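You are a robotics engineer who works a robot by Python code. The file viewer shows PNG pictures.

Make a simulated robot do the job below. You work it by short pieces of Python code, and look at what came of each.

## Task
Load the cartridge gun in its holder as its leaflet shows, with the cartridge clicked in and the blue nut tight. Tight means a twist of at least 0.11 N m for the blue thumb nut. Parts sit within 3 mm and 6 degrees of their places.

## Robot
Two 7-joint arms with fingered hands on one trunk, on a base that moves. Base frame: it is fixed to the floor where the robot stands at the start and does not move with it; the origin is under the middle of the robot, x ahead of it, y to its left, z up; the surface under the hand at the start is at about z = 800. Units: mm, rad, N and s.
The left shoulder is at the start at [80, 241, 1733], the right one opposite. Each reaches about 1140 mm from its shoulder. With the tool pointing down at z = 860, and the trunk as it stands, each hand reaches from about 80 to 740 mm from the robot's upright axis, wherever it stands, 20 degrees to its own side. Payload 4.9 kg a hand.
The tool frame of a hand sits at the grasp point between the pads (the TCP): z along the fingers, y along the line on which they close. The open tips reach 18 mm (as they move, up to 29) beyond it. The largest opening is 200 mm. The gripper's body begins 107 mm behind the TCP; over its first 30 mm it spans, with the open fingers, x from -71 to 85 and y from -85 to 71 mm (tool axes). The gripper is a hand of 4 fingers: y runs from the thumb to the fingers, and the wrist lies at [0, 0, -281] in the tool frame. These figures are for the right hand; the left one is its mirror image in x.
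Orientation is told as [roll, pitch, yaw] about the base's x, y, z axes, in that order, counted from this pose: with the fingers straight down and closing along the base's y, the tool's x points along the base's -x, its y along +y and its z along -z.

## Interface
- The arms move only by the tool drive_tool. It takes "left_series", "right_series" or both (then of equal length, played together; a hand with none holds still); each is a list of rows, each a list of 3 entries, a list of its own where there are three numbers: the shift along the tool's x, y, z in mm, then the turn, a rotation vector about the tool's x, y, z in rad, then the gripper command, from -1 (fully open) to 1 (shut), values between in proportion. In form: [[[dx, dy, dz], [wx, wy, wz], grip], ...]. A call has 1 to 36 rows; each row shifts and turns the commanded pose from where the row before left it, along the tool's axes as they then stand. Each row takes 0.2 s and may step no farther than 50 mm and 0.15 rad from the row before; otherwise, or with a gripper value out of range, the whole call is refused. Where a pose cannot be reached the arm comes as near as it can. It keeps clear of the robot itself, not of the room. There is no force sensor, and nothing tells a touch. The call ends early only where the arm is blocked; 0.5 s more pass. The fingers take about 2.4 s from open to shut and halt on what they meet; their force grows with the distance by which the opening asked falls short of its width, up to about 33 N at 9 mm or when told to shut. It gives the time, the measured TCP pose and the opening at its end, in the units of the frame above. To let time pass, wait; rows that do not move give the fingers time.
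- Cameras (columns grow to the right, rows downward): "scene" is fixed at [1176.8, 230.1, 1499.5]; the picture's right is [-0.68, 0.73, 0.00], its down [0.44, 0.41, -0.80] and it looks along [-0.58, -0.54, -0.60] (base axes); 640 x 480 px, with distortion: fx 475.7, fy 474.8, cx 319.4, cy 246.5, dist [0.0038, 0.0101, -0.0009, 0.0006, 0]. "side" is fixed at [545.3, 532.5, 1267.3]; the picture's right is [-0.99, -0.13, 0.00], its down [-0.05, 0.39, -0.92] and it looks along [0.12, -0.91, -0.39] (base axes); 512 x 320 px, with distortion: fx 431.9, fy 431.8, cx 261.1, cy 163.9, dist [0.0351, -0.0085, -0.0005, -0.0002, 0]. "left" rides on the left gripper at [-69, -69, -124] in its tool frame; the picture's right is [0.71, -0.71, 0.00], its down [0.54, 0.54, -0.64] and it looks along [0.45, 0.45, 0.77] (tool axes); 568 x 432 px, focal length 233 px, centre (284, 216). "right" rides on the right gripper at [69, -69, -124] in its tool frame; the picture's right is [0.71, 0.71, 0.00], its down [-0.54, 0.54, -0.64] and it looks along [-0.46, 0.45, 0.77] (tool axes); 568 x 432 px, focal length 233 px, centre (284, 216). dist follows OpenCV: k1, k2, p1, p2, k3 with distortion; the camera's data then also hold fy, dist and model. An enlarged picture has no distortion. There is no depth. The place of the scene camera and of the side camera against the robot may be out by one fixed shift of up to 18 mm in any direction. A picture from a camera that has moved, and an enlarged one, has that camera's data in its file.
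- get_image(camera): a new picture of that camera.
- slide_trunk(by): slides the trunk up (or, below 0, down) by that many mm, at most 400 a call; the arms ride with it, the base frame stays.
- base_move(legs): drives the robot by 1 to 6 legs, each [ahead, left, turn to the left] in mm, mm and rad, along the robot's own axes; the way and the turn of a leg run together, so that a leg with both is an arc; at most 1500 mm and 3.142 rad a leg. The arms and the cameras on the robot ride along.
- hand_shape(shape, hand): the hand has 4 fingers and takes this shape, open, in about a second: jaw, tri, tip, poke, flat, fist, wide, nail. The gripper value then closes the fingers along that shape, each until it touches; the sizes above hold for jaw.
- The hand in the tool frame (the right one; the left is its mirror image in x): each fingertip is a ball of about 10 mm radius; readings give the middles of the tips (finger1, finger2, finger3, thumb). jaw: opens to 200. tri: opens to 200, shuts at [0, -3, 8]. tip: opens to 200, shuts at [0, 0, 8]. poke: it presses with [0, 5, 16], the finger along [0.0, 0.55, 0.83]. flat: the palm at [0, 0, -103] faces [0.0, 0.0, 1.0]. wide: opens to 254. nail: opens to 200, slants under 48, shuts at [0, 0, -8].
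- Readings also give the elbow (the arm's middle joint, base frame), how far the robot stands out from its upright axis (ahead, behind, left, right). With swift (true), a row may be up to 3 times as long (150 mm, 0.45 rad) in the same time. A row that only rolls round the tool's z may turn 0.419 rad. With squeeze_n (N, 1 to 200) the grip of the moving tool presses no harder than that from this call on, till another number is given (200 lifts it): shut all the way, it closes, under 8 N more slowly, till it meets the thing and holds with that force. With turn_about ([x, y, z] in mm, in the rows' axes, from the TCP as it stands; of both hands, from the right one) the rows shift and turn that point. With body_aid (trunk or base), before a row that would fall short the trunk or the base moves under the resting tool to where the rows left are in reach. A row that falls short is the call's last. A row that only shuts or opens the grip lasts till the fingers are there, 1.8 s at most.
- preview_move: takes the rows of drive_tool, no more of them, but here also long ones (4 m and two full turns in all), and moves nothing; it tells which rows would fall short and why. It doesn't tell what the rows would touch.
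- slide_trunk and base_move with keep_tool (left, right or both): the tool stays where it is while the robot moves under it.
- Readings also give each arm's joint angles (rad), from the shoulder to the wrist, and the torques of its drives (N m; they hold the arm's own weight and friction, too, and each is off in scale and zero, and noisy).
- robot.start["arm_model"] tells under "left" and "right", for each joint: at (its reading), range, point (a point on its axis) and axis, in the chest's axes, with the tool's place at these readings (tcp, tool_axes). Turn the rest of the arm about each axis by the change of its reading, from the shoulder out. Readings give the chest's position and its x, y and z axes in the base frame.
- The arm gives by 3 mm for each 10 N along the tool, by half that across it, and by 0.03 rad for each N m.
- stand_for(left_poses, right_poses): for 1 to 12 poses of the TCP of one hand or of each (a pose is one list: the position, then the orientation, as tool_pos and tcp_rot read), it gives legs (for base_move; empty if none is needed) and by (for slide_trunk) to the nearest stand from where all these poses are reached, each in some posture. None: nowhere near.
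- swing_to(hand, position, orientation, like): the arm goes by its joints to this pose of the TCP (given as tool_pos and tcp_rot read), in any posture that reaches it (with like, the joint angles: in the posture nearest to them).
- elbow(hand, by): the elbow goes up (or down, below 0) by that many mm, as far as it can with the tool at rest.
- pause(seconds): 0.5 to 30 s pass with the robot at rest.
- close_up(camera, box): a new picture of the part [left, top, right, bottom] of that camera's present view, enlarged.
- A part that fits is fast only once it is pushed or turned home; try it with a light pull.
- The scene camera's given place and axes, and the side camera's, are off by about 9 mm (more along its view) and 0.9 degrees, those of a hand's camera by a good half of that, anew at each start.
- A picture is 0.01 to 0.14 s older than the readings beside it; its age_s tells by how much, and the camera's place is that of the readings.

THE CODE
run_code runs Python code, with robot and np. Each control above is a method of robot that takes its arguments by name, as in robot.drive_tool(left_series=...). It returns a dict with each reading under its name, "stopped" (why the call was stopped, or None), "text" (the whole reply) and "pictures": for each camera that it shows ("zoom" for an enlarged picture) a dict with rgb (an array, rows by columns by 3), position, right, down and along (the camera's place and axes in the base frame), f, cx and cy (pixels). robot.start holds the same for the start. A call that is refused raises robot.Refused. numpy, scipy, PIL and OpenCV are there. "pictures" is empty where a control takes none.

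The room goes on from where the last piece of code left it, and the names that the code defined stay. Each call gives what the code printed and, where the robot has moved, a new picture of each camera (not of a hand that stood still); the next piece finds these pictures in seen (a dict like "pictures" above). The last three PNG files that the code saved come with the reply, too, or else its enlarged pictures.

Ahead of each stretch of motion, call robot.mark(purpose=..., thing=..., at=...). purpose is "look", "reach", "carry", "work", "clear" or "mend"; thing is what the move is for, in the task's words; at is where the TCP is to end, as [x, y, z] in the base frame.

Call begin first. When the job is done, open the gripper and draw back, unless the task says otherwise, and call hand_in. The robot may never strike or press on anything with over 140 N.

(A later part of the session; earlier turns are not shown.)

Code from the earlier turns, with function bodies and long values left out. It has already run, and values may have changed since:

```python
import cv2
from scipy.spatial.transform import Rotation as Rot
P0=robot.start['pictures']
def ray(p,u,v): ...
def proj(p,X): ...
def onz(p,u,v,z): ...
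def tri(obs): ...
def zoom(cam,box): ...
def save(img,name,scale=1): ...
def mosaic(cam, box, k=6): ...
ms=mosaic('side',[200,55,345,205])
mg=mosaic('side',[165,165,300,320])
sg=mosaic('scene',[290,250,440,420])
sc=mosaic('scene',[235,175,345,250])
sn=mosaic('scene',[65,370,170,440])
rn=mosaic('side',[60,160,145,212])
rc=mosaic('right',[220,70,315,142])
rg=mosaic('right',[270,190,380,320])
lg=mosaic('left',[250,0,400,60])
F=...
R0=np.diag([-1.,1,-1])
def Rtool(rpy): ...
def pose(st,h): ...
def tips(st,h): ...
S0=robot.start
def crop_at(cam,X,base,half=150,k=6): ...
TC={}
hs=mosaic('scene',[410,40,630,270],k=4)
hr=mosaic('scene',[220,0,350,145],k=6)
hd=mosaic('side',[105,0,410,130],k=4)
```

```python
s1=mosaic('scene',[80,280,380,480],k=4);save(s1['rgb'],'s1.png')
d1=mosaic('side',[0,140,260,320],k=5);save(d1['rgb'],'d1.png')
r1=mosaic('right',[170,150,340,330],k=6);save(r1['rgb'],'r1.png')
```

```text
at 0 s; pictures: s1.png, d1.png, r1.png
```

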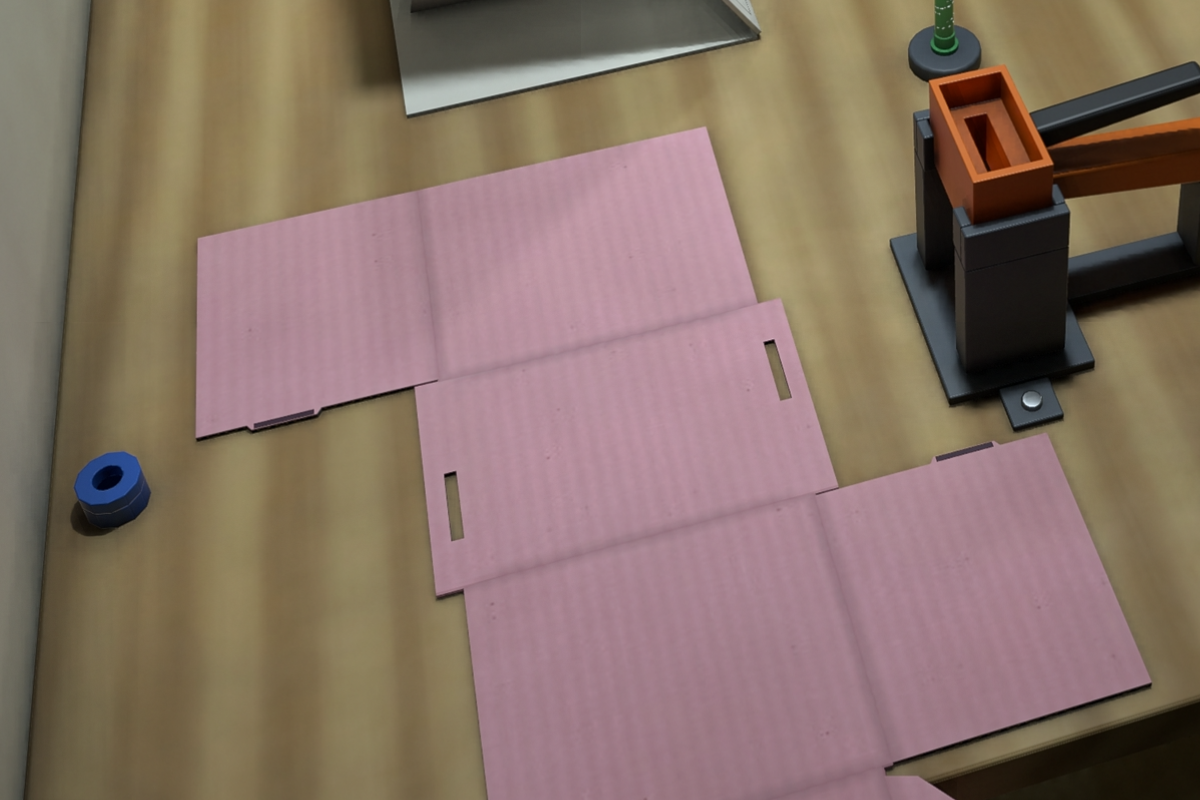

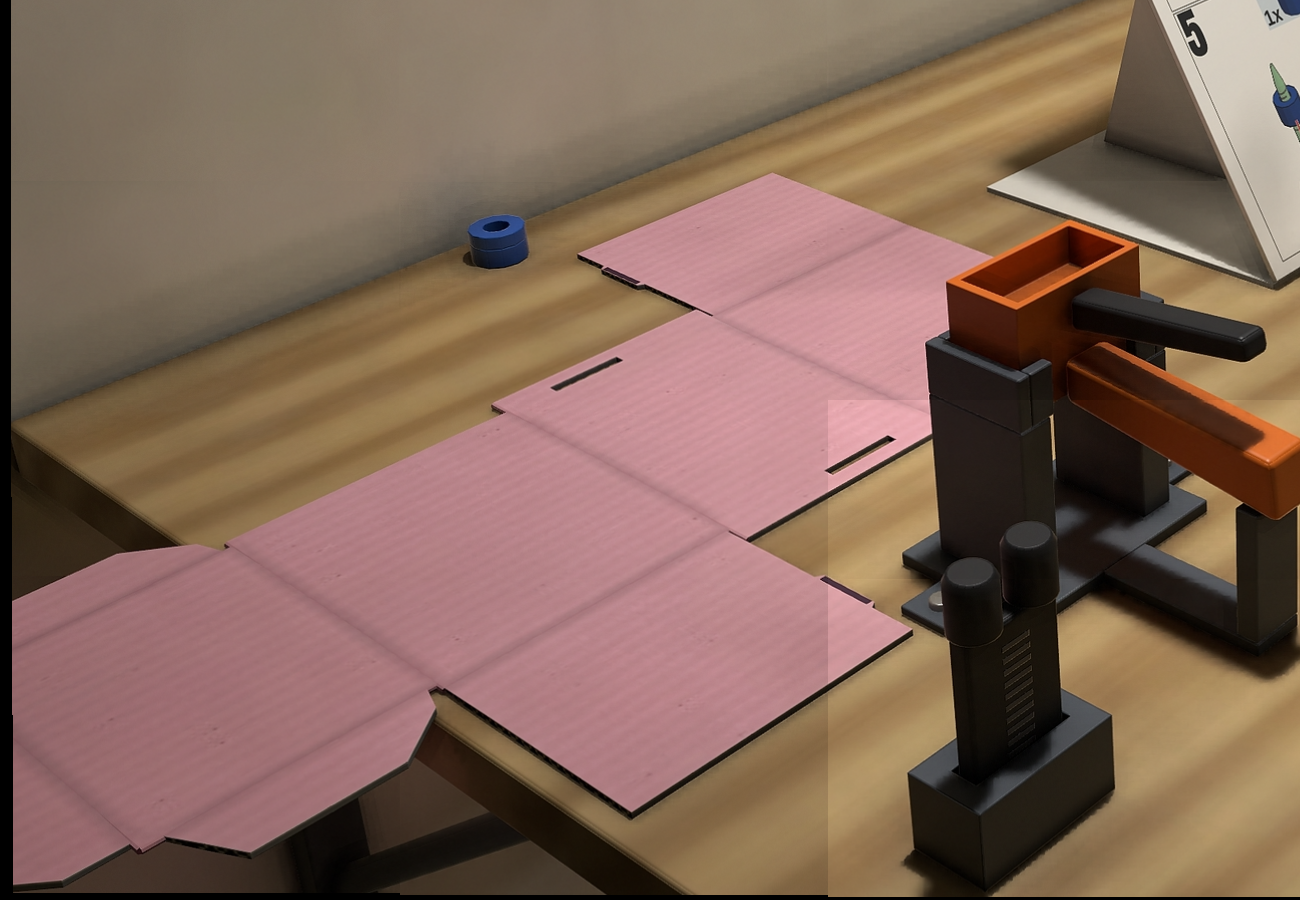

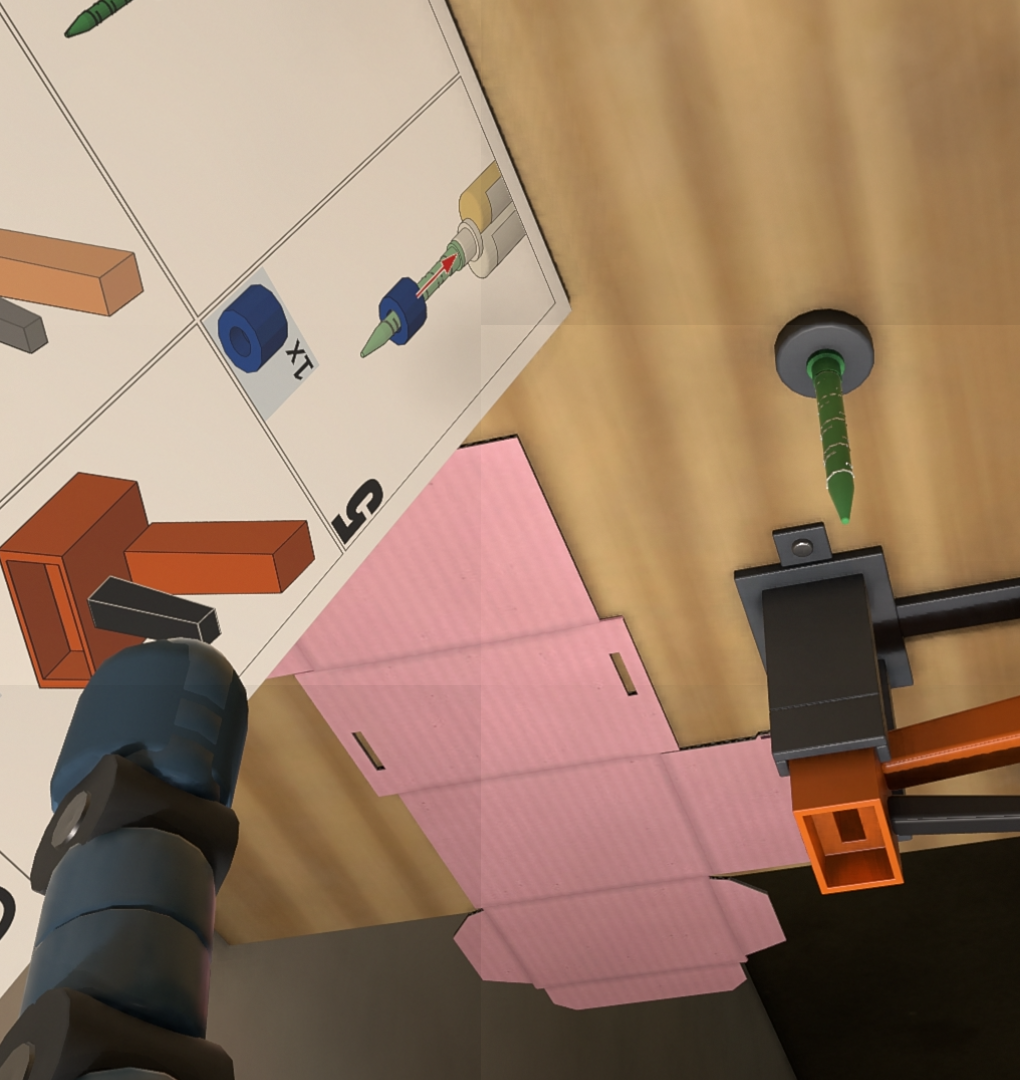

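```python
from scipy.optimize import least_squares
for q in [sg,sc,sn,s1,hs,hr]: q['cam']='scene'
for q in [mg,ms,rn,d1,hd]: q['cam']='side'
for q in [rg,rc,r1]: q['cam']='right'
lg['cam']='left'
for (cam,h,i),q in TC.items(): q['cam']=cam
F['p1'].append((lg,405/1.5,163/1.5));F['p2'].append((lg,244/1.5,219/1.5))
F.update({
'c1':[(s1,198,238),(d1,773,173)],
'c2':[(s1,196,437.5),(d1,578,254.5)],
'c3':[(s1,436,596),(d1,491.5,405.5),(r1,380,796)],
'c4':[(s1,1047,433),(d1,913,631)],
'c5':[(s1,1151,683.5),(d1,631,812)],
'c6':[(s1,837,487),(d1,747,538),(r1,679,750)],
'c7':[(s1,707,127),(r1,517,437)],
'c8':[(s1,780,299),(r1,623,617)],
'c9':[(s1,415,386),(d1,699,309),(r1,295,675)],
'lb':[(s1,407,114),(d1,987,187)],
'sb1':[(sg,599,745),(mg,290,678),(lg,470/1.5,14/1.5)],
'sb2':[(sg,689,913),(mg,100,779),(lg,132/1.5,133/1.5)],
'sb3':[(sg,792,882),(mg,188,827),(lg,185/1.5,358/1.5)],
'sb4':[(mg,344,708),(lg,507/1.5,247/1.5)],
'cf1':[(sc,252/1.5,525/1.5),(ms,672,699),(rc,148,200)],
'cf2':[(sc,418/1.5,577/1.5),(ms,701,745)],
'cf3':[(sc,471/1.5,527/1.5),(ms,763,743),(rc,362,217)],
})
TO=[('scene','left',0,65,172),('scene','left',1,68,157),('scene','left',2,73,163),('scene','left',3,70,166),('scene','right',1,109,186),('scene','right',2,100,190),
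('side','left',0,92,192),('side','left',1,81,196),('side','left',2,88,195),('side','left',3,101,190),('side','right',0,111,178),('side','right',1,105,183),('side','right',2,107,177)]
CAMS=['scene','side','right','left']
CAL={c:np.zeros(6) for c in CAMS}
def cor(p,cam=None,cal=None):
    cam=cam or p['cam'];d=(cal or CAL)[cam]
    Rc=np.array([p['right'],p['down'],p['along']]).T
    U,_,Vt=np.linalg.svd(Rc);Rc=U@Vt
    Rn=Rc@Rot.from_rotvec(d[3:]).as_matrix()
    q=dict(p);q['position']=np.array(p['position'])+Rc@d[:3];q['right'],q['down'],q['along']=Rn.T;q['cam']=None
    return q
names=list(F)
X0=np.array([tri(F[k])[0] for k in names])
groups=[[k for k in names if k[0]=='c' and k[1].isdigit()],['gA','gB','gC','gD'],['p1','p2'],['sb1','sb2','sb3','sb4'],['cf1','cf2','cf3']]
def res(x,pr=False):
    cal={c:x[6*i:6*i+6] for i,c in enumerate(CAMS)};dz=x[24];X=dict(zip(names,x[25:].reshape(-1,3)));r=[]
    for c in CAMS:
        s=(9,0.016) if c in('scene','side') else (4,0.008)
        r+=list(cal[c][:3]/s[0])+list(cal[c][3:]/s[1])
    r.append((dz+2.5)/1.0)
    for k in names:
        for p,u,v in F[k]:
            e=proj(cor(p,cal=cal),X[k])[0]-[u,v];r+=list(e/1.2)
            if pr and np.abs(e).max()>1.5: print(k,p['cam'],e)
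    for g in groups:
        z=np.array([X[k][2] for k in g]);r+=list((z-z.mean())/0.2)
    for cam,h,i,u,v in TO:
        q=cor(TC[cam,h,i],cal=cal);Xt=tips(S0,h)[i]+np.array([0,0,-dz]);d=(Xt-q['position'])@q['along']
        e=(proj(q,Xt)[0]-[u,v])*d/q['f'];r+=list(e/0.8)
        if pr: print(cam,h,i,e)
    return np.array(r)
sol=least_squares(res,np.r_[np.zeros(24),-2.5,X0.ravel()],x_scale='jac')
res(sol.x,True)
for i,c in enumerate(CAMS): CAL[c]=sol.x[6*i:6*i+6].copy();print(c,CAL[c][:3],np.degrees(CAL[c][3:]))
PT=dict(zip(names,sol.x[25:].reshape(-1,3)));print(sol.x[24],sol.cost)
for k in PT: print(k,PT[k])
```

```text
gB scene [2.13 0.13]
gB right [-3.29 -0.62]
gC right [ 1.09 -1.68]
gD right [ 2.17 -0.25]
cart scene [-1.69  1.31]
p1 side [2.27 0.44]
p1 right [1.91 1.85]
p2 scene [-2.47 -0.12]
sb1 scene [ 4.69 -3.6 ]
sb1 side [-13.73  -7.7 ]
sb1 left [6.3  4.49]
sb2 scene [-2.95  1.16]
sb2 side [4.1 0.7]
sb2 left [-2.9   0.55]
sb3 scene [-0.89  2.04]
sb3 side [2.53 2.74]
sb3 left [ 0.32 -1.62]
sb4 side [4.57 4.19]
sb4 left [-2.28 -3.6 ]
cf1 side [-0.34 -2.24]
scene left 0 [-0.26 -0.74]
scene left 1 [0.5  0.04]
scene left 2 [ 1.66 -0.41]
scene left 3 [1.38 1.12]
scene right 1 [-3.11 -1.11]
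scene right 2 [ 0.55 -0.14]
side left 0 [1.64 0.1 ]
side left 1 [-0.21  0.33]
side left 2 [-1.96 -0.08]
side left 3 [-0.72  0.05]
side right 0 [-1.94  0.69]
side right 1 [ 0.48 -0.74]
side right 2 [2.55 0.89]
scene [20.94 -0.5   0.08] [ 0.71 -0.4   0.72]
side [ 9.63 -5.99 -9.44] [ 0.28  0.23 -0.01]
right [-5.24  1.28 -3.15] [-0.64  1.02 -0.46]
left [-4.8   0.12  0.74] [-0.17 -0.24  1.44]
-2.2109804959782196 254.13926725307775
gA [ 720.17 -194.05  922.85]
gB [ 689.78 -175.87  922.97]
gC [ 722.81 -120.    922.85]
gD [ 752.86 -137.85  922.81]
noz [ 611.27 -290.16  900.03]
cart [ 515.12 -524.65  911.55]
p1 [691.07 -11.85 902.42]
p2 [703.53   9.41 902.4 ]
nut [1051.72 -361.89  819.99]
c1 [ 952.16 -472.42  805.29]
c2 [1012.81 -365.36  805.27]
c3 [ 986.1  -221.61  805.2 ]
c4 [758.84 -89.63 805.2 ]
c5 [819.96  16.07 805.21]
c6 [ 840.01 -138.09  805.3 ]
c7 [ 733.57 -345.37  805.29]
c8 [ 785.71 -232.48  805.2 ]
c9 [ 931.45 -317.15  805.35]
lb [ 833.67 -468.69  806.53]
sb1 [692.16 -35.77 828.79]
sb2 [725.34  15.88 829.95]
sb3 [698.02  31.72 830.18]
sb4 [668.18 -18.94 830.17]
cf1 [ 535.56 -547.28  807.6 ]
cf2 [ 521.73 -494.58  807.73]
cf3 [ 494.59 -500.84  807.7 ]
at 0 s; pictures: none, as the robot has not moved
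```

```python
F['sb1']=[(sg,599,745),(lg,470/1.5,14/1.5)]
def tipvis(st,h,i,dz,dr):
    p,R=pose(st,h);t=np.array(st[h+'_fingertips'][i],float)
    n=np.r_[t[:2]/np.linalg.norm(t[:2]),0]
    return p+R@(t+dr*n+[0,0,dz])
def res(x,pr=False):
    cal={c:x[6*i:6*i+6] for i,c in enumerate(CAMS)};dz,dr=x[24:26];X=dict(zip(names,x[26:].reshape(-1,3)));r=[]
    for c in CAMS:
        s=(12,0.016) if c in('scene','side') else (3,0.008)
        r+=list(cal[c][:3]/s[0])+list(cal[c][3:]/s[1])
    r.append((dz+2.5)/1.0);r.append((dr-2)/2)
    for k in names:
        for p,u,v in F[k]:
            e=proj(cor(p,cal=cal),X[k])[0]-[u,v];r+=list(e/1.2)
            if pr and np.abs(e).max()>1.5: print(k,p['cam'],e)
    for g in groups:
        z=np.array([X[k][2] for k in g]);r+=list((z-z.mean())/0.2)
    for cam,h,i,u,v in TO:
        q=cor(TC[cam,h,i],cal=cal);Xt=tipvis(S0,h,i,dz,dr);d=(Xt-q['position'])@q['along']
        e=(proj(q,Xt)[0]-[u,v])*d/q['f'];r+=list(e/0.7)
        if pr: print(cam,h,i,e)
    return np.array(r)
sol=least_squares(res,np.r_[np.zeros(24),-2.5,2,X0.ravel()],x_scale='jac',loss='soft_l1')
res(sol.x,True)
for i,c in enumerate(CAMS): CAL[c]=sol.x[6*i:6*i+6].copy();print(c,CAL[c][:3],np.degrees(CAL[c][3:]))
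PT=dict(zip(names,sol.x[26:].reshape(-1,3)));print(sol.x[24:26],sol.cost)
for k in PT: print(k,PT[k])
```

```text
gA right [-1.95  0.  ]
gB right [-4.63 -1.13]
gC right [ 0.61 -1.9 ]
gD right [ 1.56 -0.2 ]
p1 right [2.38 2.36]
p2 scene [-2.36 -0.23]
p2 right [1.63 1.14]
sb2 side [ 0.67 -1.67]
cf1 side [-0.09 -2.48]
cf2 side [0.2  1.73]
scene left 0 [-1.04 -0.58]
scene left 1 [1.1  0.63]
scene left 2 [ 1.12 -0.72]
scene left 3 [-0.3   0.25]
scene right 1 [-0.42 -0.55]
scene right 2 [ 0.16 -0.21]
side left 0 [1.06 0.18]
side left 1 [-0.05  1.15]
side left 2 [-0.21  0.36]
side left 3 [ 0.09 -0.15]
side right 0 [-0.46  0.27]
side right 1 [-0.1  -0.74]
side right 2 [-0.02  0.12]
scene [14.73  0.61 -6.43] [ 0.67 -0.04  0.54]
side [  9.83  -6.3  -15.78] [ 0.14  0.2  -0.07]
right [-4.51 -0.61 -2.88] [-0.66  0.92 -0.38]
left [-0.19  1.37  0.71] [-0.1   0.03 -0.34]
[-2.24  2.62] 39.267533560538666
gA [ 721.16 -194.02  920.43]
gB [ 690.66 -176.03  920.54]
gC [ 723.83 -119.63  920.42]
gD [ 754.13 -137.48  920.39]
noz [ 611.28 -290.22  897.73]
cart [ 514.41 -525.17  909.3 ]
p1 [692.1  -10.54 900.11]
p2 [704.39  11.   900.07]
nut [1055.1  -362.08  816.51]
c1 [ 954.58 -472.67  801.81]
c2 [1015.87 -365.42  801.78]
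c3 [ 989.19 -221.23  801.7 ]
c4 [759.96 -88.57 801.74]
c5 [821.77  17.88 801.73]
c6 [ 841.92 -137.32  801.82]
c7 [ 734.49 -345.32  801.82]
c8 [ 787.13 -232.02  801.74]
c9 [ 933.93 -317.17  801.84]
lb [ 835.24 -469.02  803.14]
sb1 [696.78 -33.06 828.64]
sb2 [726.65  18.74 828.55]
sb3 [698.92  34.39 828.66]
sb4 [669.61 -17.34 828.61]
cf1 [ 534.89 -547.76  804.84]
cf2 [ 521.03 -494.39  804.94]
cf3 [ 493.73 -501.02  804.91]
at 0 s; pictures: none, as the robot has not moved
```

```python
def crop(cam,X,w=300,h=300,k=6):
    # corrected picture of w x h px around the world point X
    base=robot.get_image(camera=cam)['pictures'][cam]
    b=cor(base,cam)
    uv=proj(b,X)[0];H,W=base['rgb'].shape[:2]
    l,t=uv[0]-w/2/k,uv[1]-h/2/k
    q=mosaic(cam,[l,t,l+w/k+1e-6,t+h/k+1e-6],k=k);q['cam']=cam
    return q
def gam(im,g=0.6): return (255*(im/255.)**g).astype(np.uint8)
G=np.mean([PT[k] for k in['gA','gB','gC','gD']],0)
ga=np.radians(59.65);U=np.array([np.cos(ga),np.sin(ga),0]);V=np.array([np.sin(ga),-np.cos(ga),0]);Z=np.array([0,0,1.])
def guv(X): X=np.array(X)-G;return np.array([X@U,X@V,X[2]+G[2]])
q1=crop('scene',G-[0,0,10],260,260);q2=crop('side',G-[0,0,10],300,260)
save(q1['rgb'],'a.png',4);save(q2['rgb'],'b.png',4)
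S1=cor(s1);D1=cor(d1)
for p,u,v in [(S1,91,0),(S1,27,790),(D1,12,425),(D1,1060,5)]:
    X=onz(p,u,v,800);print('wall',X,guv(X))
print('nut',guv(PT['nut']))
SC=cor(P0['scene'],'scene')
for u,v in [(480,425),(284,124),(355,235)]:
    X=onz(SC,u,v,800);print('edge',X,guv(X))
for k in['p1','p2','noz','cart']:print(k,guv(PT[k]))
```

```text
wall [ 901.6  -685.87  800.  ] [-366.05  421.94  800.  ]
wall [1140.66 -268.26  800.  ] [115.12 417.23 800.  ]
wall [1185.57 -180.39  800.  ] [213.64 411.58 800.  ]
wall [ 865.79 -761.85  800.  ] [-449.71  429.42  800.  ]
nut [ -9.07 390.79 816.51]
edge [661.52 125.27 800.  ] [ 212.62 -195.1   800.  ]
edge [  -15.35 -1043.93   800.  ] [-1138.36  -188.43   800.  ]
edge [ 376.84 -372.18  800.  ] [-360.5  -189.41  800.  ]
p1 [ 110.88 -100.08  900.11]
p2 [ 135.67 -100.36  900.07]
noz [-171.31  -28.51  897.73]
cart [-423.01    6.61  909.3 ]
at 0 s; pictures: a.png, b.png
```

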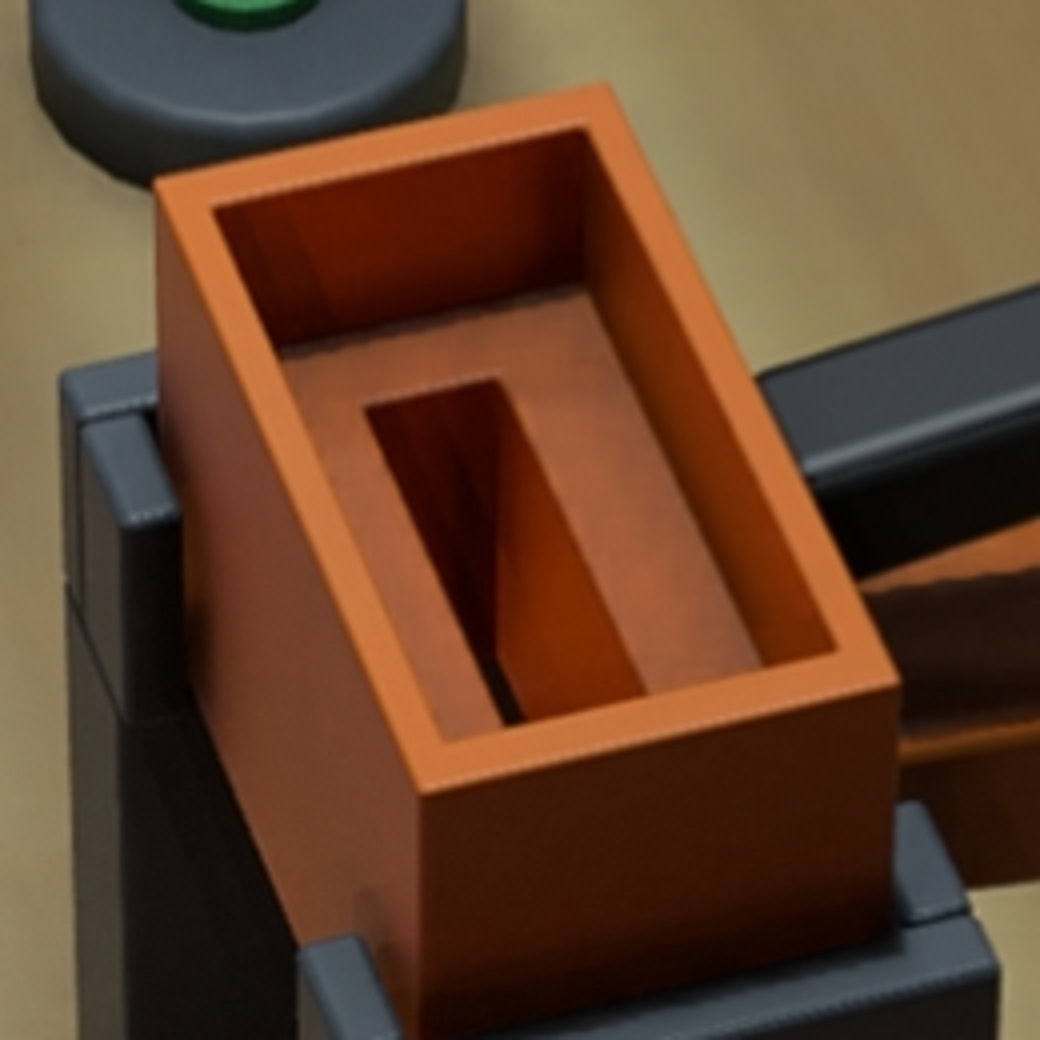

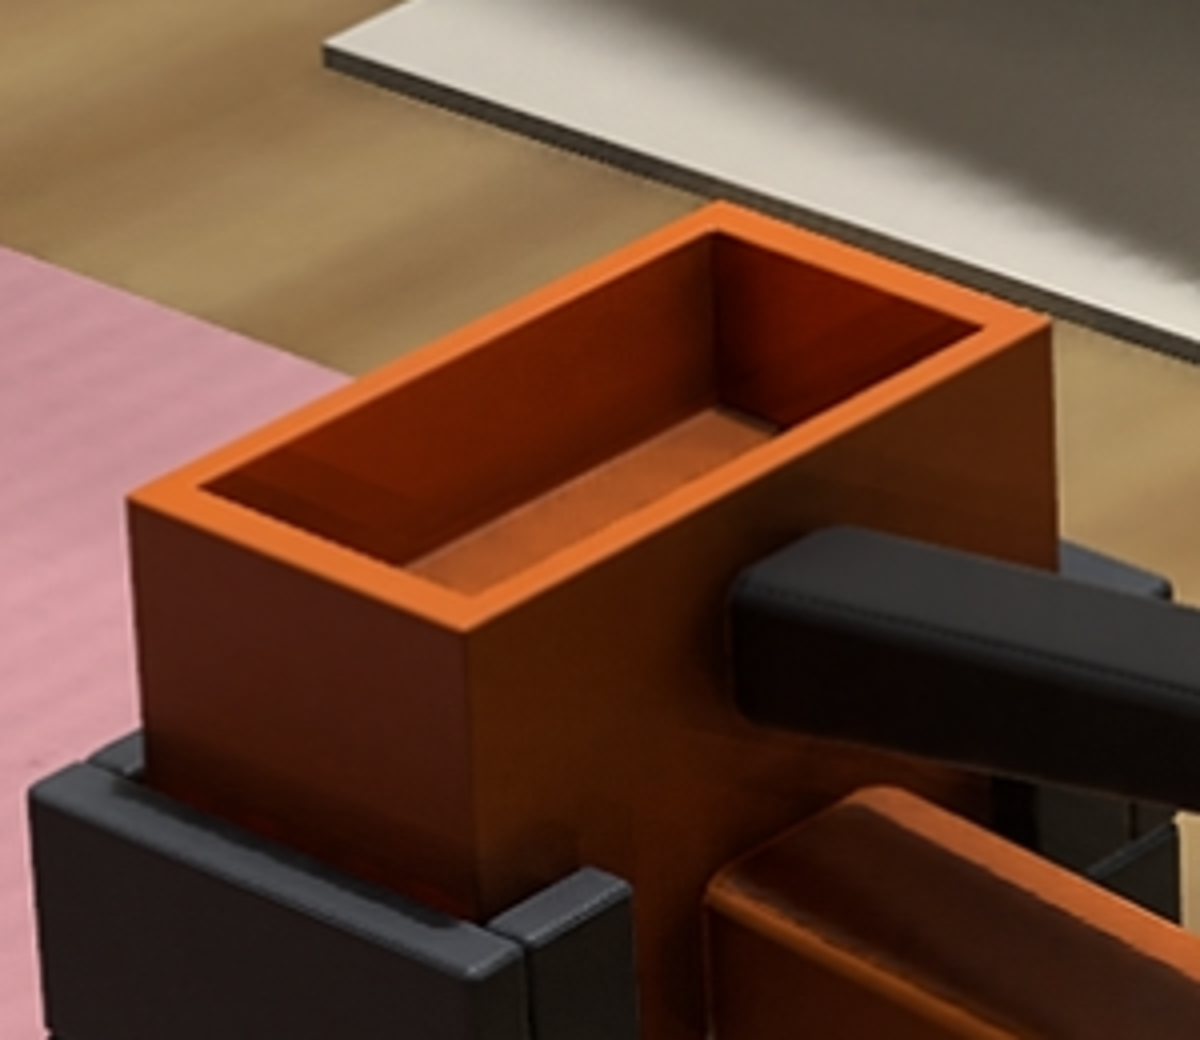

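```python
Q1=cor(q1);Q2=cor(q2)
def s4(u,v,k=4): return (u+.5)/k-.5,(v+.5)/k-.5
for nm,a,b in [('A',(153,179),(721,198)),('B',(609,81),(1052,318)),('C',(901,683),(468,634)),('D',(421,796),(126,498)),
  ('iA',(213,208),(714,231)),('iB',(587,127),(986,327)),('iC',(837,650),(466,599)),('iD',(443,744),(197,487))]:
    X,e=tri([(Q1,*s4(*a)),(Q2,*s4(*b))]);print(nm,guv(X),e)
def onv(p,u,v,X,n):
    o,d=ray(p,u,v);return o+d*((np.array(X)-o)@n)/(d@n)
print('floor',guv(onv(Q1,*s4(583,286),G-29*U,U)),guv(onv(Q2,*s4(718,407),G-29*U,U)))
for a in[(363,408),(498,378),(647,693),(505,726)]: print(guv(onz(Q1,*s4(*a),905.4)))
pc=(PT['p1']+PT['p2'])/2
q3=crop('scene',pc-[0,0,50],300,420);q4=crop('side',pc-[0,0,50],330,480)
save(gam(q3['rgb']),'a.png',2.5);save(gam(q4['rgb']),'b.png',2.5)
```

```text
A [-33.13  18.28 920.5 ] [0.02 0.02]
B [-33.14 -17.47 920.54] [0.04 0.04]
C [ 32.14 -17.98 919.77] [0.02 0.02]
D [ 32.68  17.83 919.98] [0. 0.]
iA [-28.83  14.89 920.29] [0.14 0.14]
iB [-28.88 -14.35 920.46] [0.05 0.05]
iC [ 28.53 -14.43 920.29] [0.27 0.27]
iD [ 28.23  14.83 920.  ] [0.08 0.08]
floor [-29.   -14.16 904.2 ] [-29.    15.6  904.14]
[-20.17   5.98 905.4 ]
[-20.21  -4.62 905.4 ]
[ 14.24  -5.04 905.4 ]
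[ 14.32   5.8  905.4 ]
at 0 s; pictures: a.png, b.png
```

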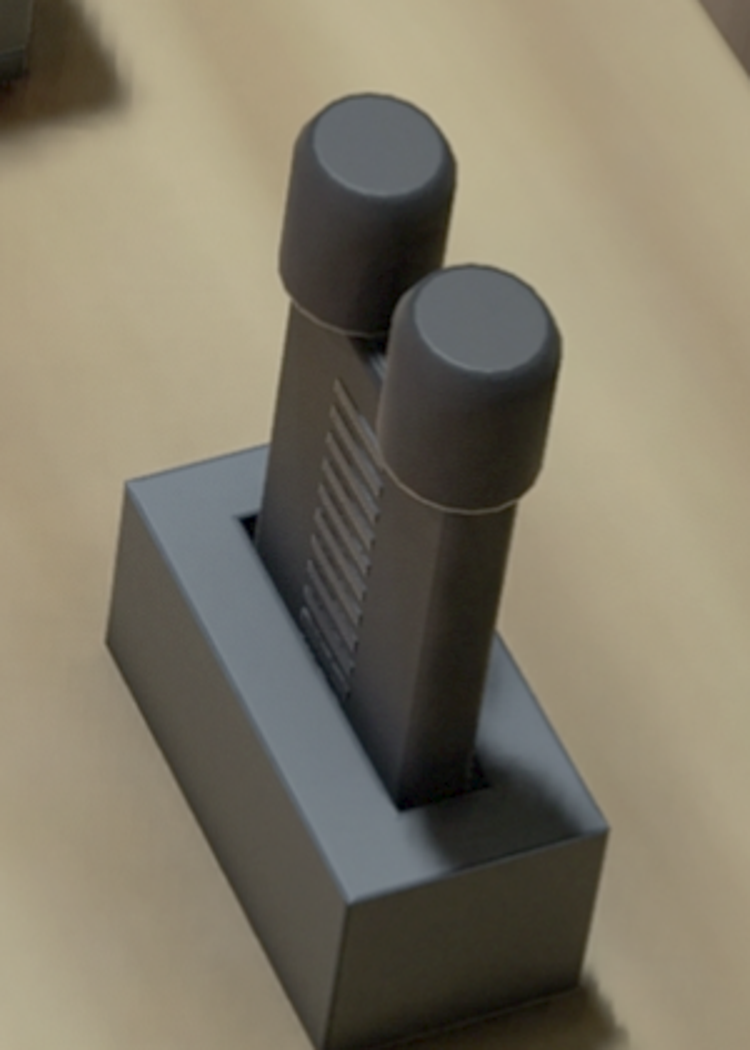

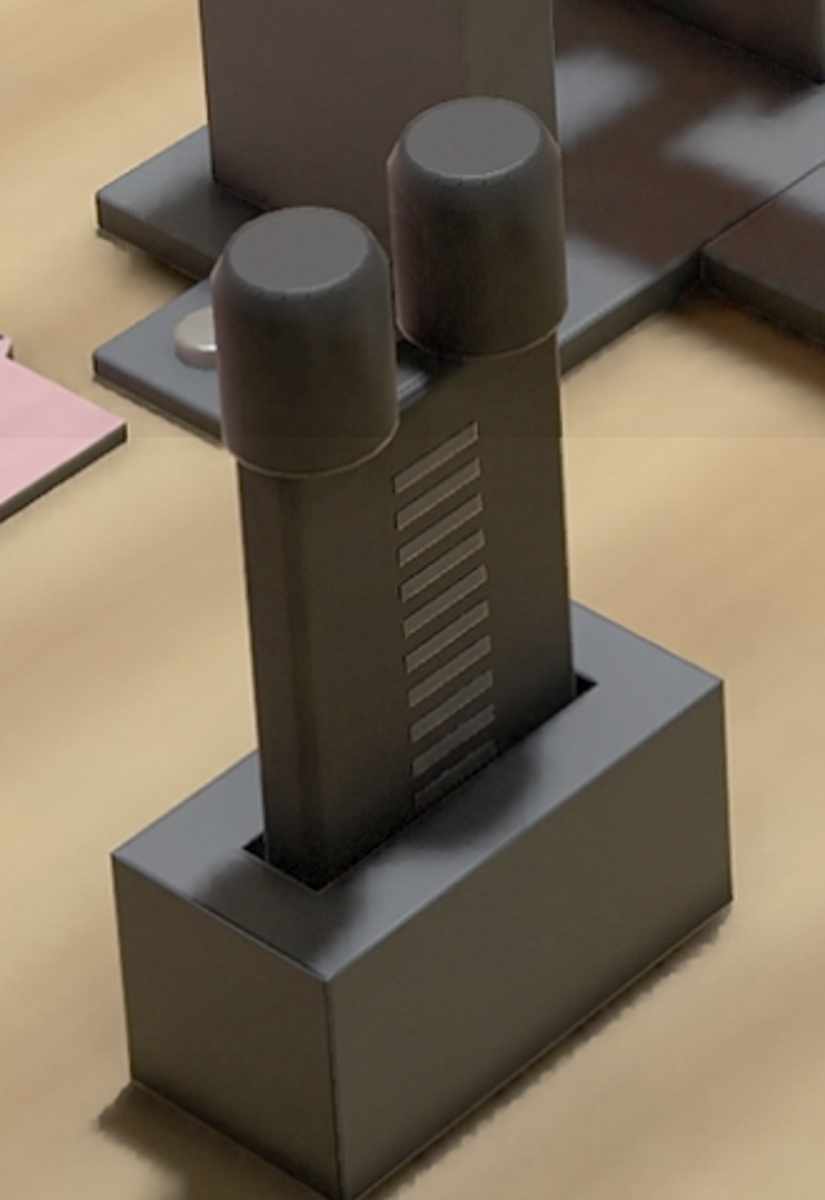

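```python
Q3=cor(q3);Q4=cor(q4)
k=2.5
for nm,a,b in [('h1',(377,146),(472,140)),('h2',(478,318),(297,250)),('slot near L',(399,810),(243,848)),('slot near R',(492,787),(319,890)),('box',(348,905),(112,856)),('box2',(609,829),(329,981))]:
    X,e=tri([(Q3,*s4(*a,k)),(Q4,*s4(*b,k))]);print(nm,X,guv(X),e)
print('slot far',guv(onz(Q3,*s4(236,516,k),828.6)),guv(onz(Q4,*s4(598,683,k),828.6)))
def axis_z(p,u,v,X):
    # height on and distance from the vertical axis through X
    o,d=ray(p,u,v);n=np.array([d[0],d[1],0]);n/=np.linalg.norm(n)
    Y=o+d*((np.array(X)-o)@n)/(d@n);return np.array([(Y-X)@np.cross(n,Z),Y[2]])
for a in[(211,293),(223,430),(388,283),(399,418)]: print(axis_z(Q4,*s4(*a,k),PT['p2']))
for a in[(238,465),(263,855),(558,335),(577,690)]: print('blade',axis_z(Q4,*s4(*a,k),pc))
q5=crop('scene',PT['noz']-[0,0,48],160,300);q6=crop('side',PT['noz']-[0,0,48],160,300)
save(np.hstack([q5['rgb'],q6['rgb']]),'a.png',4)
q7=crop('scene',PT['cart']-[0,0,55],200,300);q8=crop('side',PT['cart']-[0,0,55],160,300)
save(np.hstack([q7['rgb'],q8['rgb']]),'b.png',4)
q9=crop('scene',PT['nut']-[0,0,8],200,200);q10=crop('side',PT['nut']-[0,0,8],160,200)
save(gam(np.hstack([q9['rgb'],q10['rgb']])),'c.png',4)
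```

```text
h1 [692.18  -9.75 900.88] [ 111.59 -100.41  900.88] [0.14 0.14]
h2 [704.77  11.73 900.89] [ 136.49 -100.4   900.89] [0.18 0.18]
slot near L [713.44  16.43 829.12] [144.93 -95.3  829.12] [0.28 0.28]
slot near R [703.82  22.22 829.28] [ 145.07 -106.52  829.28] [0.05 0.05]
box [726.94  18.94 828.48] [153.92 -84.91 828.48] [0.1 0.1]
box2 [699.33  34.73 828.65] [ 153.59 -116.72  828.65] [0.1 0.1]
slot far [101.92 -95.06 828.6 ] [ 102.43 -105.55  828.6 ]
[ -9.52 896.36]
[ -9.35 879.7 ]
[  8.15 895.37]
[  8.41 878.88]
blade [-17.37 869.25]
blade [-17.76 819.12]
blade [ 16.2  881.52]
blade [ 16.32 836.34]
at 0 s; pictures: a.png, b.png, c.png
```

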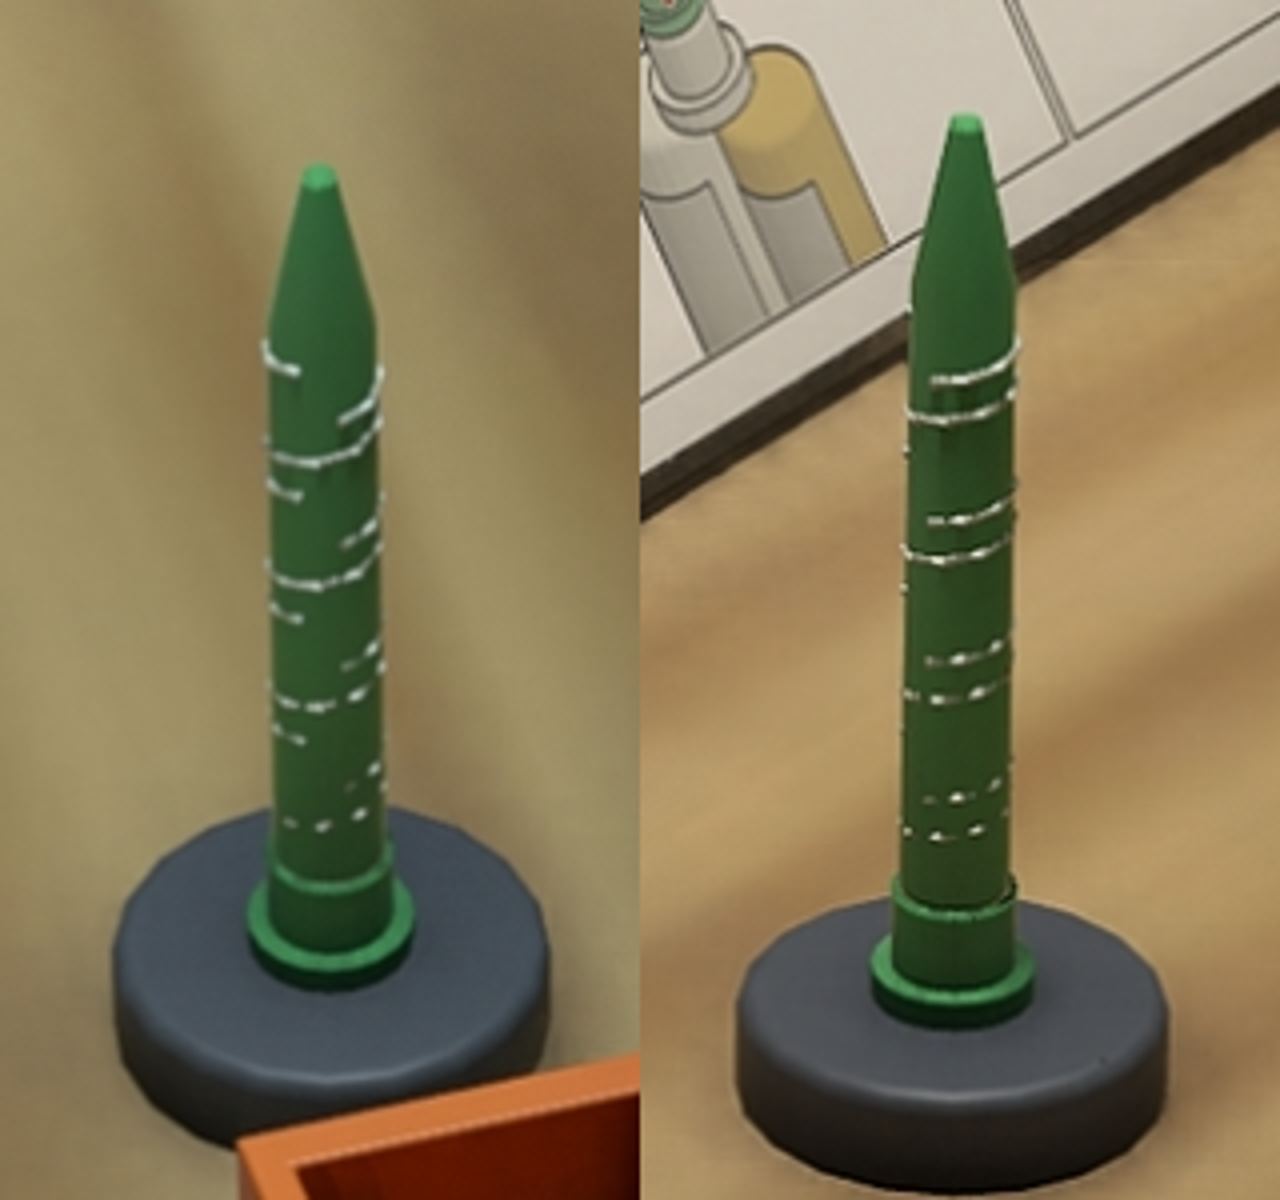

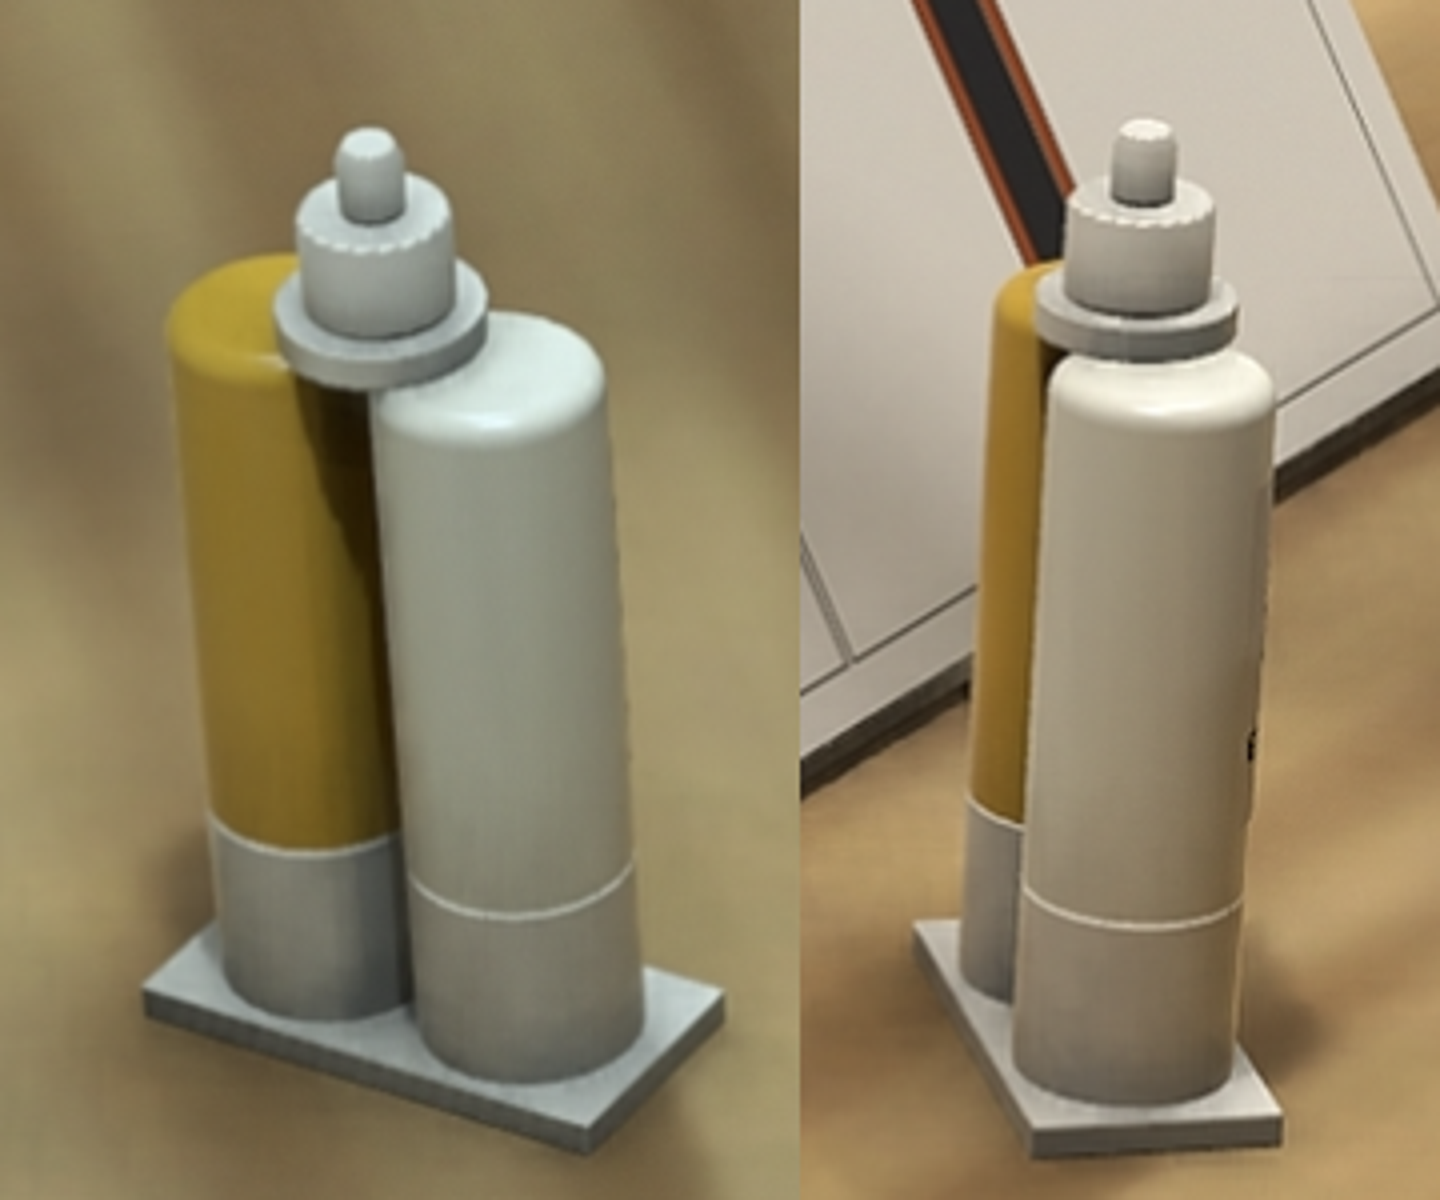

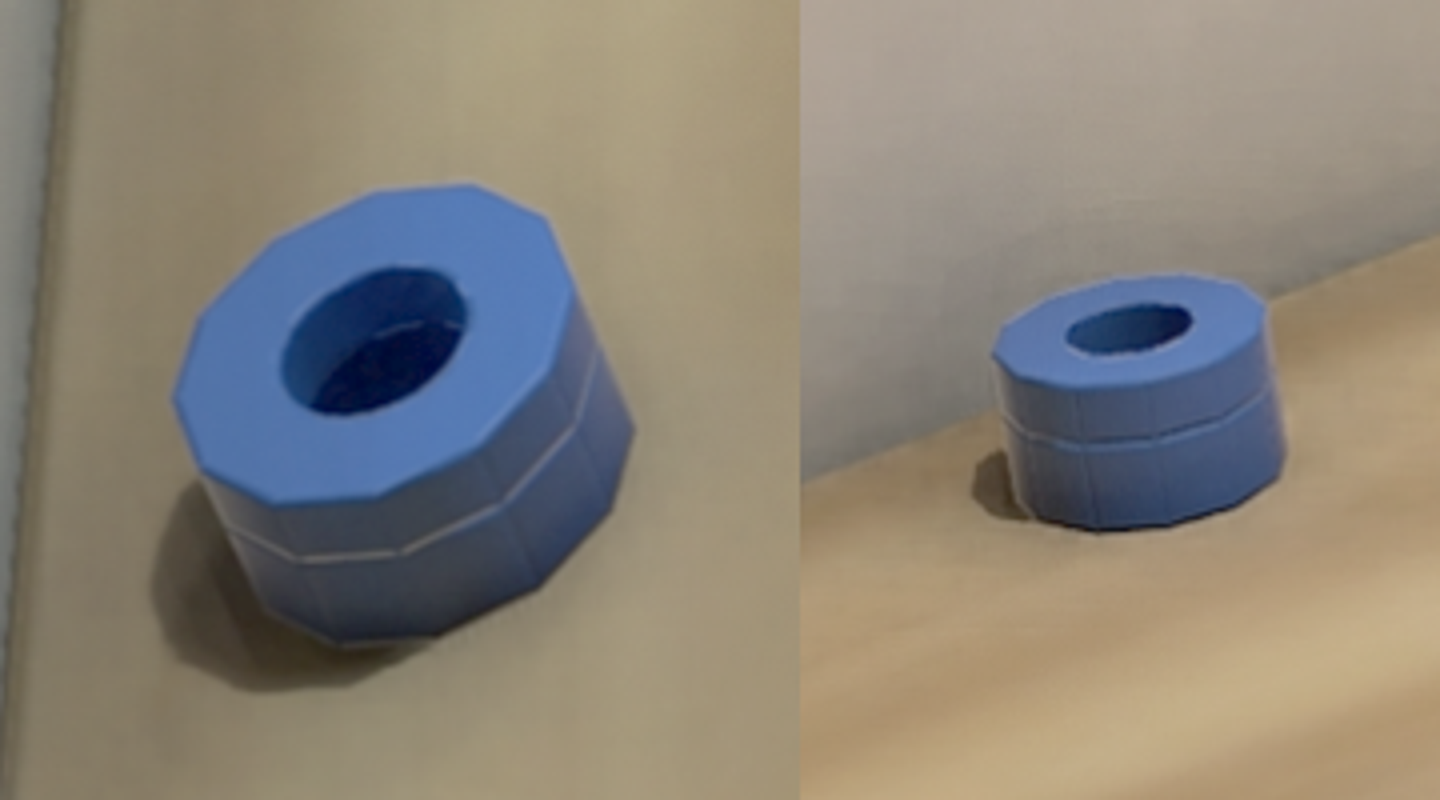

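```python
Q5,Q6,Q7,Q8,Q9,Q10=[cor(q) for q in(q5,q6,q7,q8,q9,q10)]
def T2(A,a,B,b,off,k=4):
    return tri([(A,*s4(*a,k)),(B,*s4(b[0]-off,b[1],k))])
NT,e=T2(Q5,(320,177),Q6,(965,123),640);print('noz tip',NT,e)
NB,e=T2(Q5,(331,914),Q6,(952,968),640);print('noz flange top',NB,e)
for a in[(911,290),(1017,290),(902,880),(1008,880),(893,885),(1016,890),(871,968),(1035,970),(871,990),(736,1015),(1169,1018)]: print('n',axis_z(Q6,*s4(a[0]-640,a[1]),NT))
CT,e=T2(Q7,(369,142),Q8,(1146,129),800);print('cart tip',CT,e)
CF=[]
for a,b in[((141,989),(912,927)),((587,1130),(1032,1127)),((725,991),(1283,1116))]:
    X,e=T2(Q7,a,Q8,b,800);CF.append(X);print('flange',X,e)
CF=np.array(CF);CC=(CF[0]+CF[2])/2;print(CC,np.linalg.norm(CF[1]-CF[0]),np.linalg.norm(CF[2]-CF[1]),np.degrees(np.arctan2(*(CF[1]-CF[0])[1::-1])))
for a in[(337,165),(403,160),(341,205),(297,215),(453,207),(302,300),(456,293),(274,310),(488,297),(277,345)]: print('c',axis_z(Q7,*s4(*a),CT))
NU,e=T2(Q9,(375,340),Q10,(1129,329),800);print('nut',NU,e)
for a in[(173,400),(199,468),(272,505),(379,499),(479,448),(550,370),(574,283),(546,216),(471,183),(374,193),(272,242),(199,318),(281,375),(469,305),(395,265),(340,415)]:
    X=onz(Q9,*s4(*a),NU[2]);print(X-NU,np.linalg.norm(X-NU),np.degrees(np.arctan2((X-NU)[1],(X-NU)[0])))
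print(axis_z(Q9,*s4(635,430),onz(Q9,*s4(574,283),NU[2])),axis_z(Q9,*s4(597,345),onz(Q9,*s4(574,283),NU[2])),axis_z(Q9,*s4(340,648),onz(Q9,*s4(272,505),NU[2])))
for a in[(80,0),(20,790),(60,0),(0,700)]: print(guv(onz(Q9,*s4(*a),800)))
for a in[(802,482),(1438,237)]: print(guv(onz(Q10,*s4(a[0]-800,a[1]),800)))
w1=mosaic('scene',[0,0,200,480],k=2);save(gam(w1['rgb']),'a.png',1.3)
w2=mosaic('side',[0,180,86,320],k=6);w3=mosaic('right',[170,270,265,345],k=6);save(gam(w2['rgb']),'b.png');save(gam(w3['rgb']),'c.png',1.5)
```

```text
noz tip [ 611.49 -289.37  897.88] [0.22 0.22]
noz flange top [ 611.3  -289.64  812.77] [0.45 0.45]
n [ -4.68 881.22]
n [  4.77 881.41]
n [ -4.72 821.53]
n [  4.96 821.75]
n [ -5.54 821.  ]
n [  5.71 820.74]
n [ -7.45 812.33]
n [  7.59 812.48]
n [ -7.42 810.03]
n [-19.8  807.35]
n [ 19.97 807.97]
cart tip [ 514.62 -524.53  909.72] [0.28 0.28]
flange [ 535.16 -548.57  804.17] [0.36 0.36]
flange [ 521.12 -494.    804.65] [0.05 0.05]
flange [ 493.79 -501.35  804.59] [0.34 0.34]
[ 514.48 -524.96  804.38] 56.344965573848675 28.305359962215462 104.43332334566568
c [ -3.37 907.61]
c [  3.34 907.68]
c [ -3.29 902.89]
c [ -7.82 902.09]
c [  8.05 901.79]
c [ -8.02 891.99]
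c [  7.72 891.57]
c [-10.95 891.06]
c [ 10.96 890.86]
c [-10.94 886.86]
nut [1055.08 -361.84  816.66] [0.03 0.03]
[12.1  -5.83  0.  ] 13.431590634947092 -25.71931568118772
[13.54  0.84  0.  ] 13.570305416589383 3.5621777244949095
[11.54  7.49  0.  ] 13.754913023827736 32.998429842966445
[ 6.23 12.57  0.  ] 14.034525386924964 63.63671209098768
[-0.56 13.86  0.  ] 13.87086372015254 92.3104819699645
[-7.13 11.55  0.  ] 13.57928540472225 121.69441591447368
[-11.91   6.04   0.  ] 13.351108950026333 153.12123701540924
[-13.38  -0.73   0.  ] 13.400489374365991 -176.85887384229565
[-11.14  -7.35   0.  ] 13.345688384874007 -146.5613968504423
[ -6.   -11.71   0.  ] 13.159340522078818 -117.1435610587083
[  0.97 -13.18   0.  ] 13.217483537219005 -85.78769517553474
[  7.58 -10.96   0.  ] 13.323704877956947 -55.31977493214412
[ 5.94 -2.14  0.  ] 6.315474462736408 -19.840645644911703
[-5.94  2.23  0.  ] 6.340439977593223 159.41474424614375
[-4.03 -4.84  0.  ] 6.292427426049956 -129.76966469225002
[4.73 4.07 0.  ] 6.237422179695066 40.693841469230044
[ -0.1  799.58] [ -0.2  809.64] [  0.12 799.84]
[-61.21 418.41 800.  ]
[  8.95 417.49 800.  ]
[-61.66 419.84 800.  ]
[  0.84 419.4  800.  ]
[ 14.42 417.52 800.  ]
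[-61.66 417.45 800.  ]
at 0 s; pictures: a.png, b.png, c.png
```

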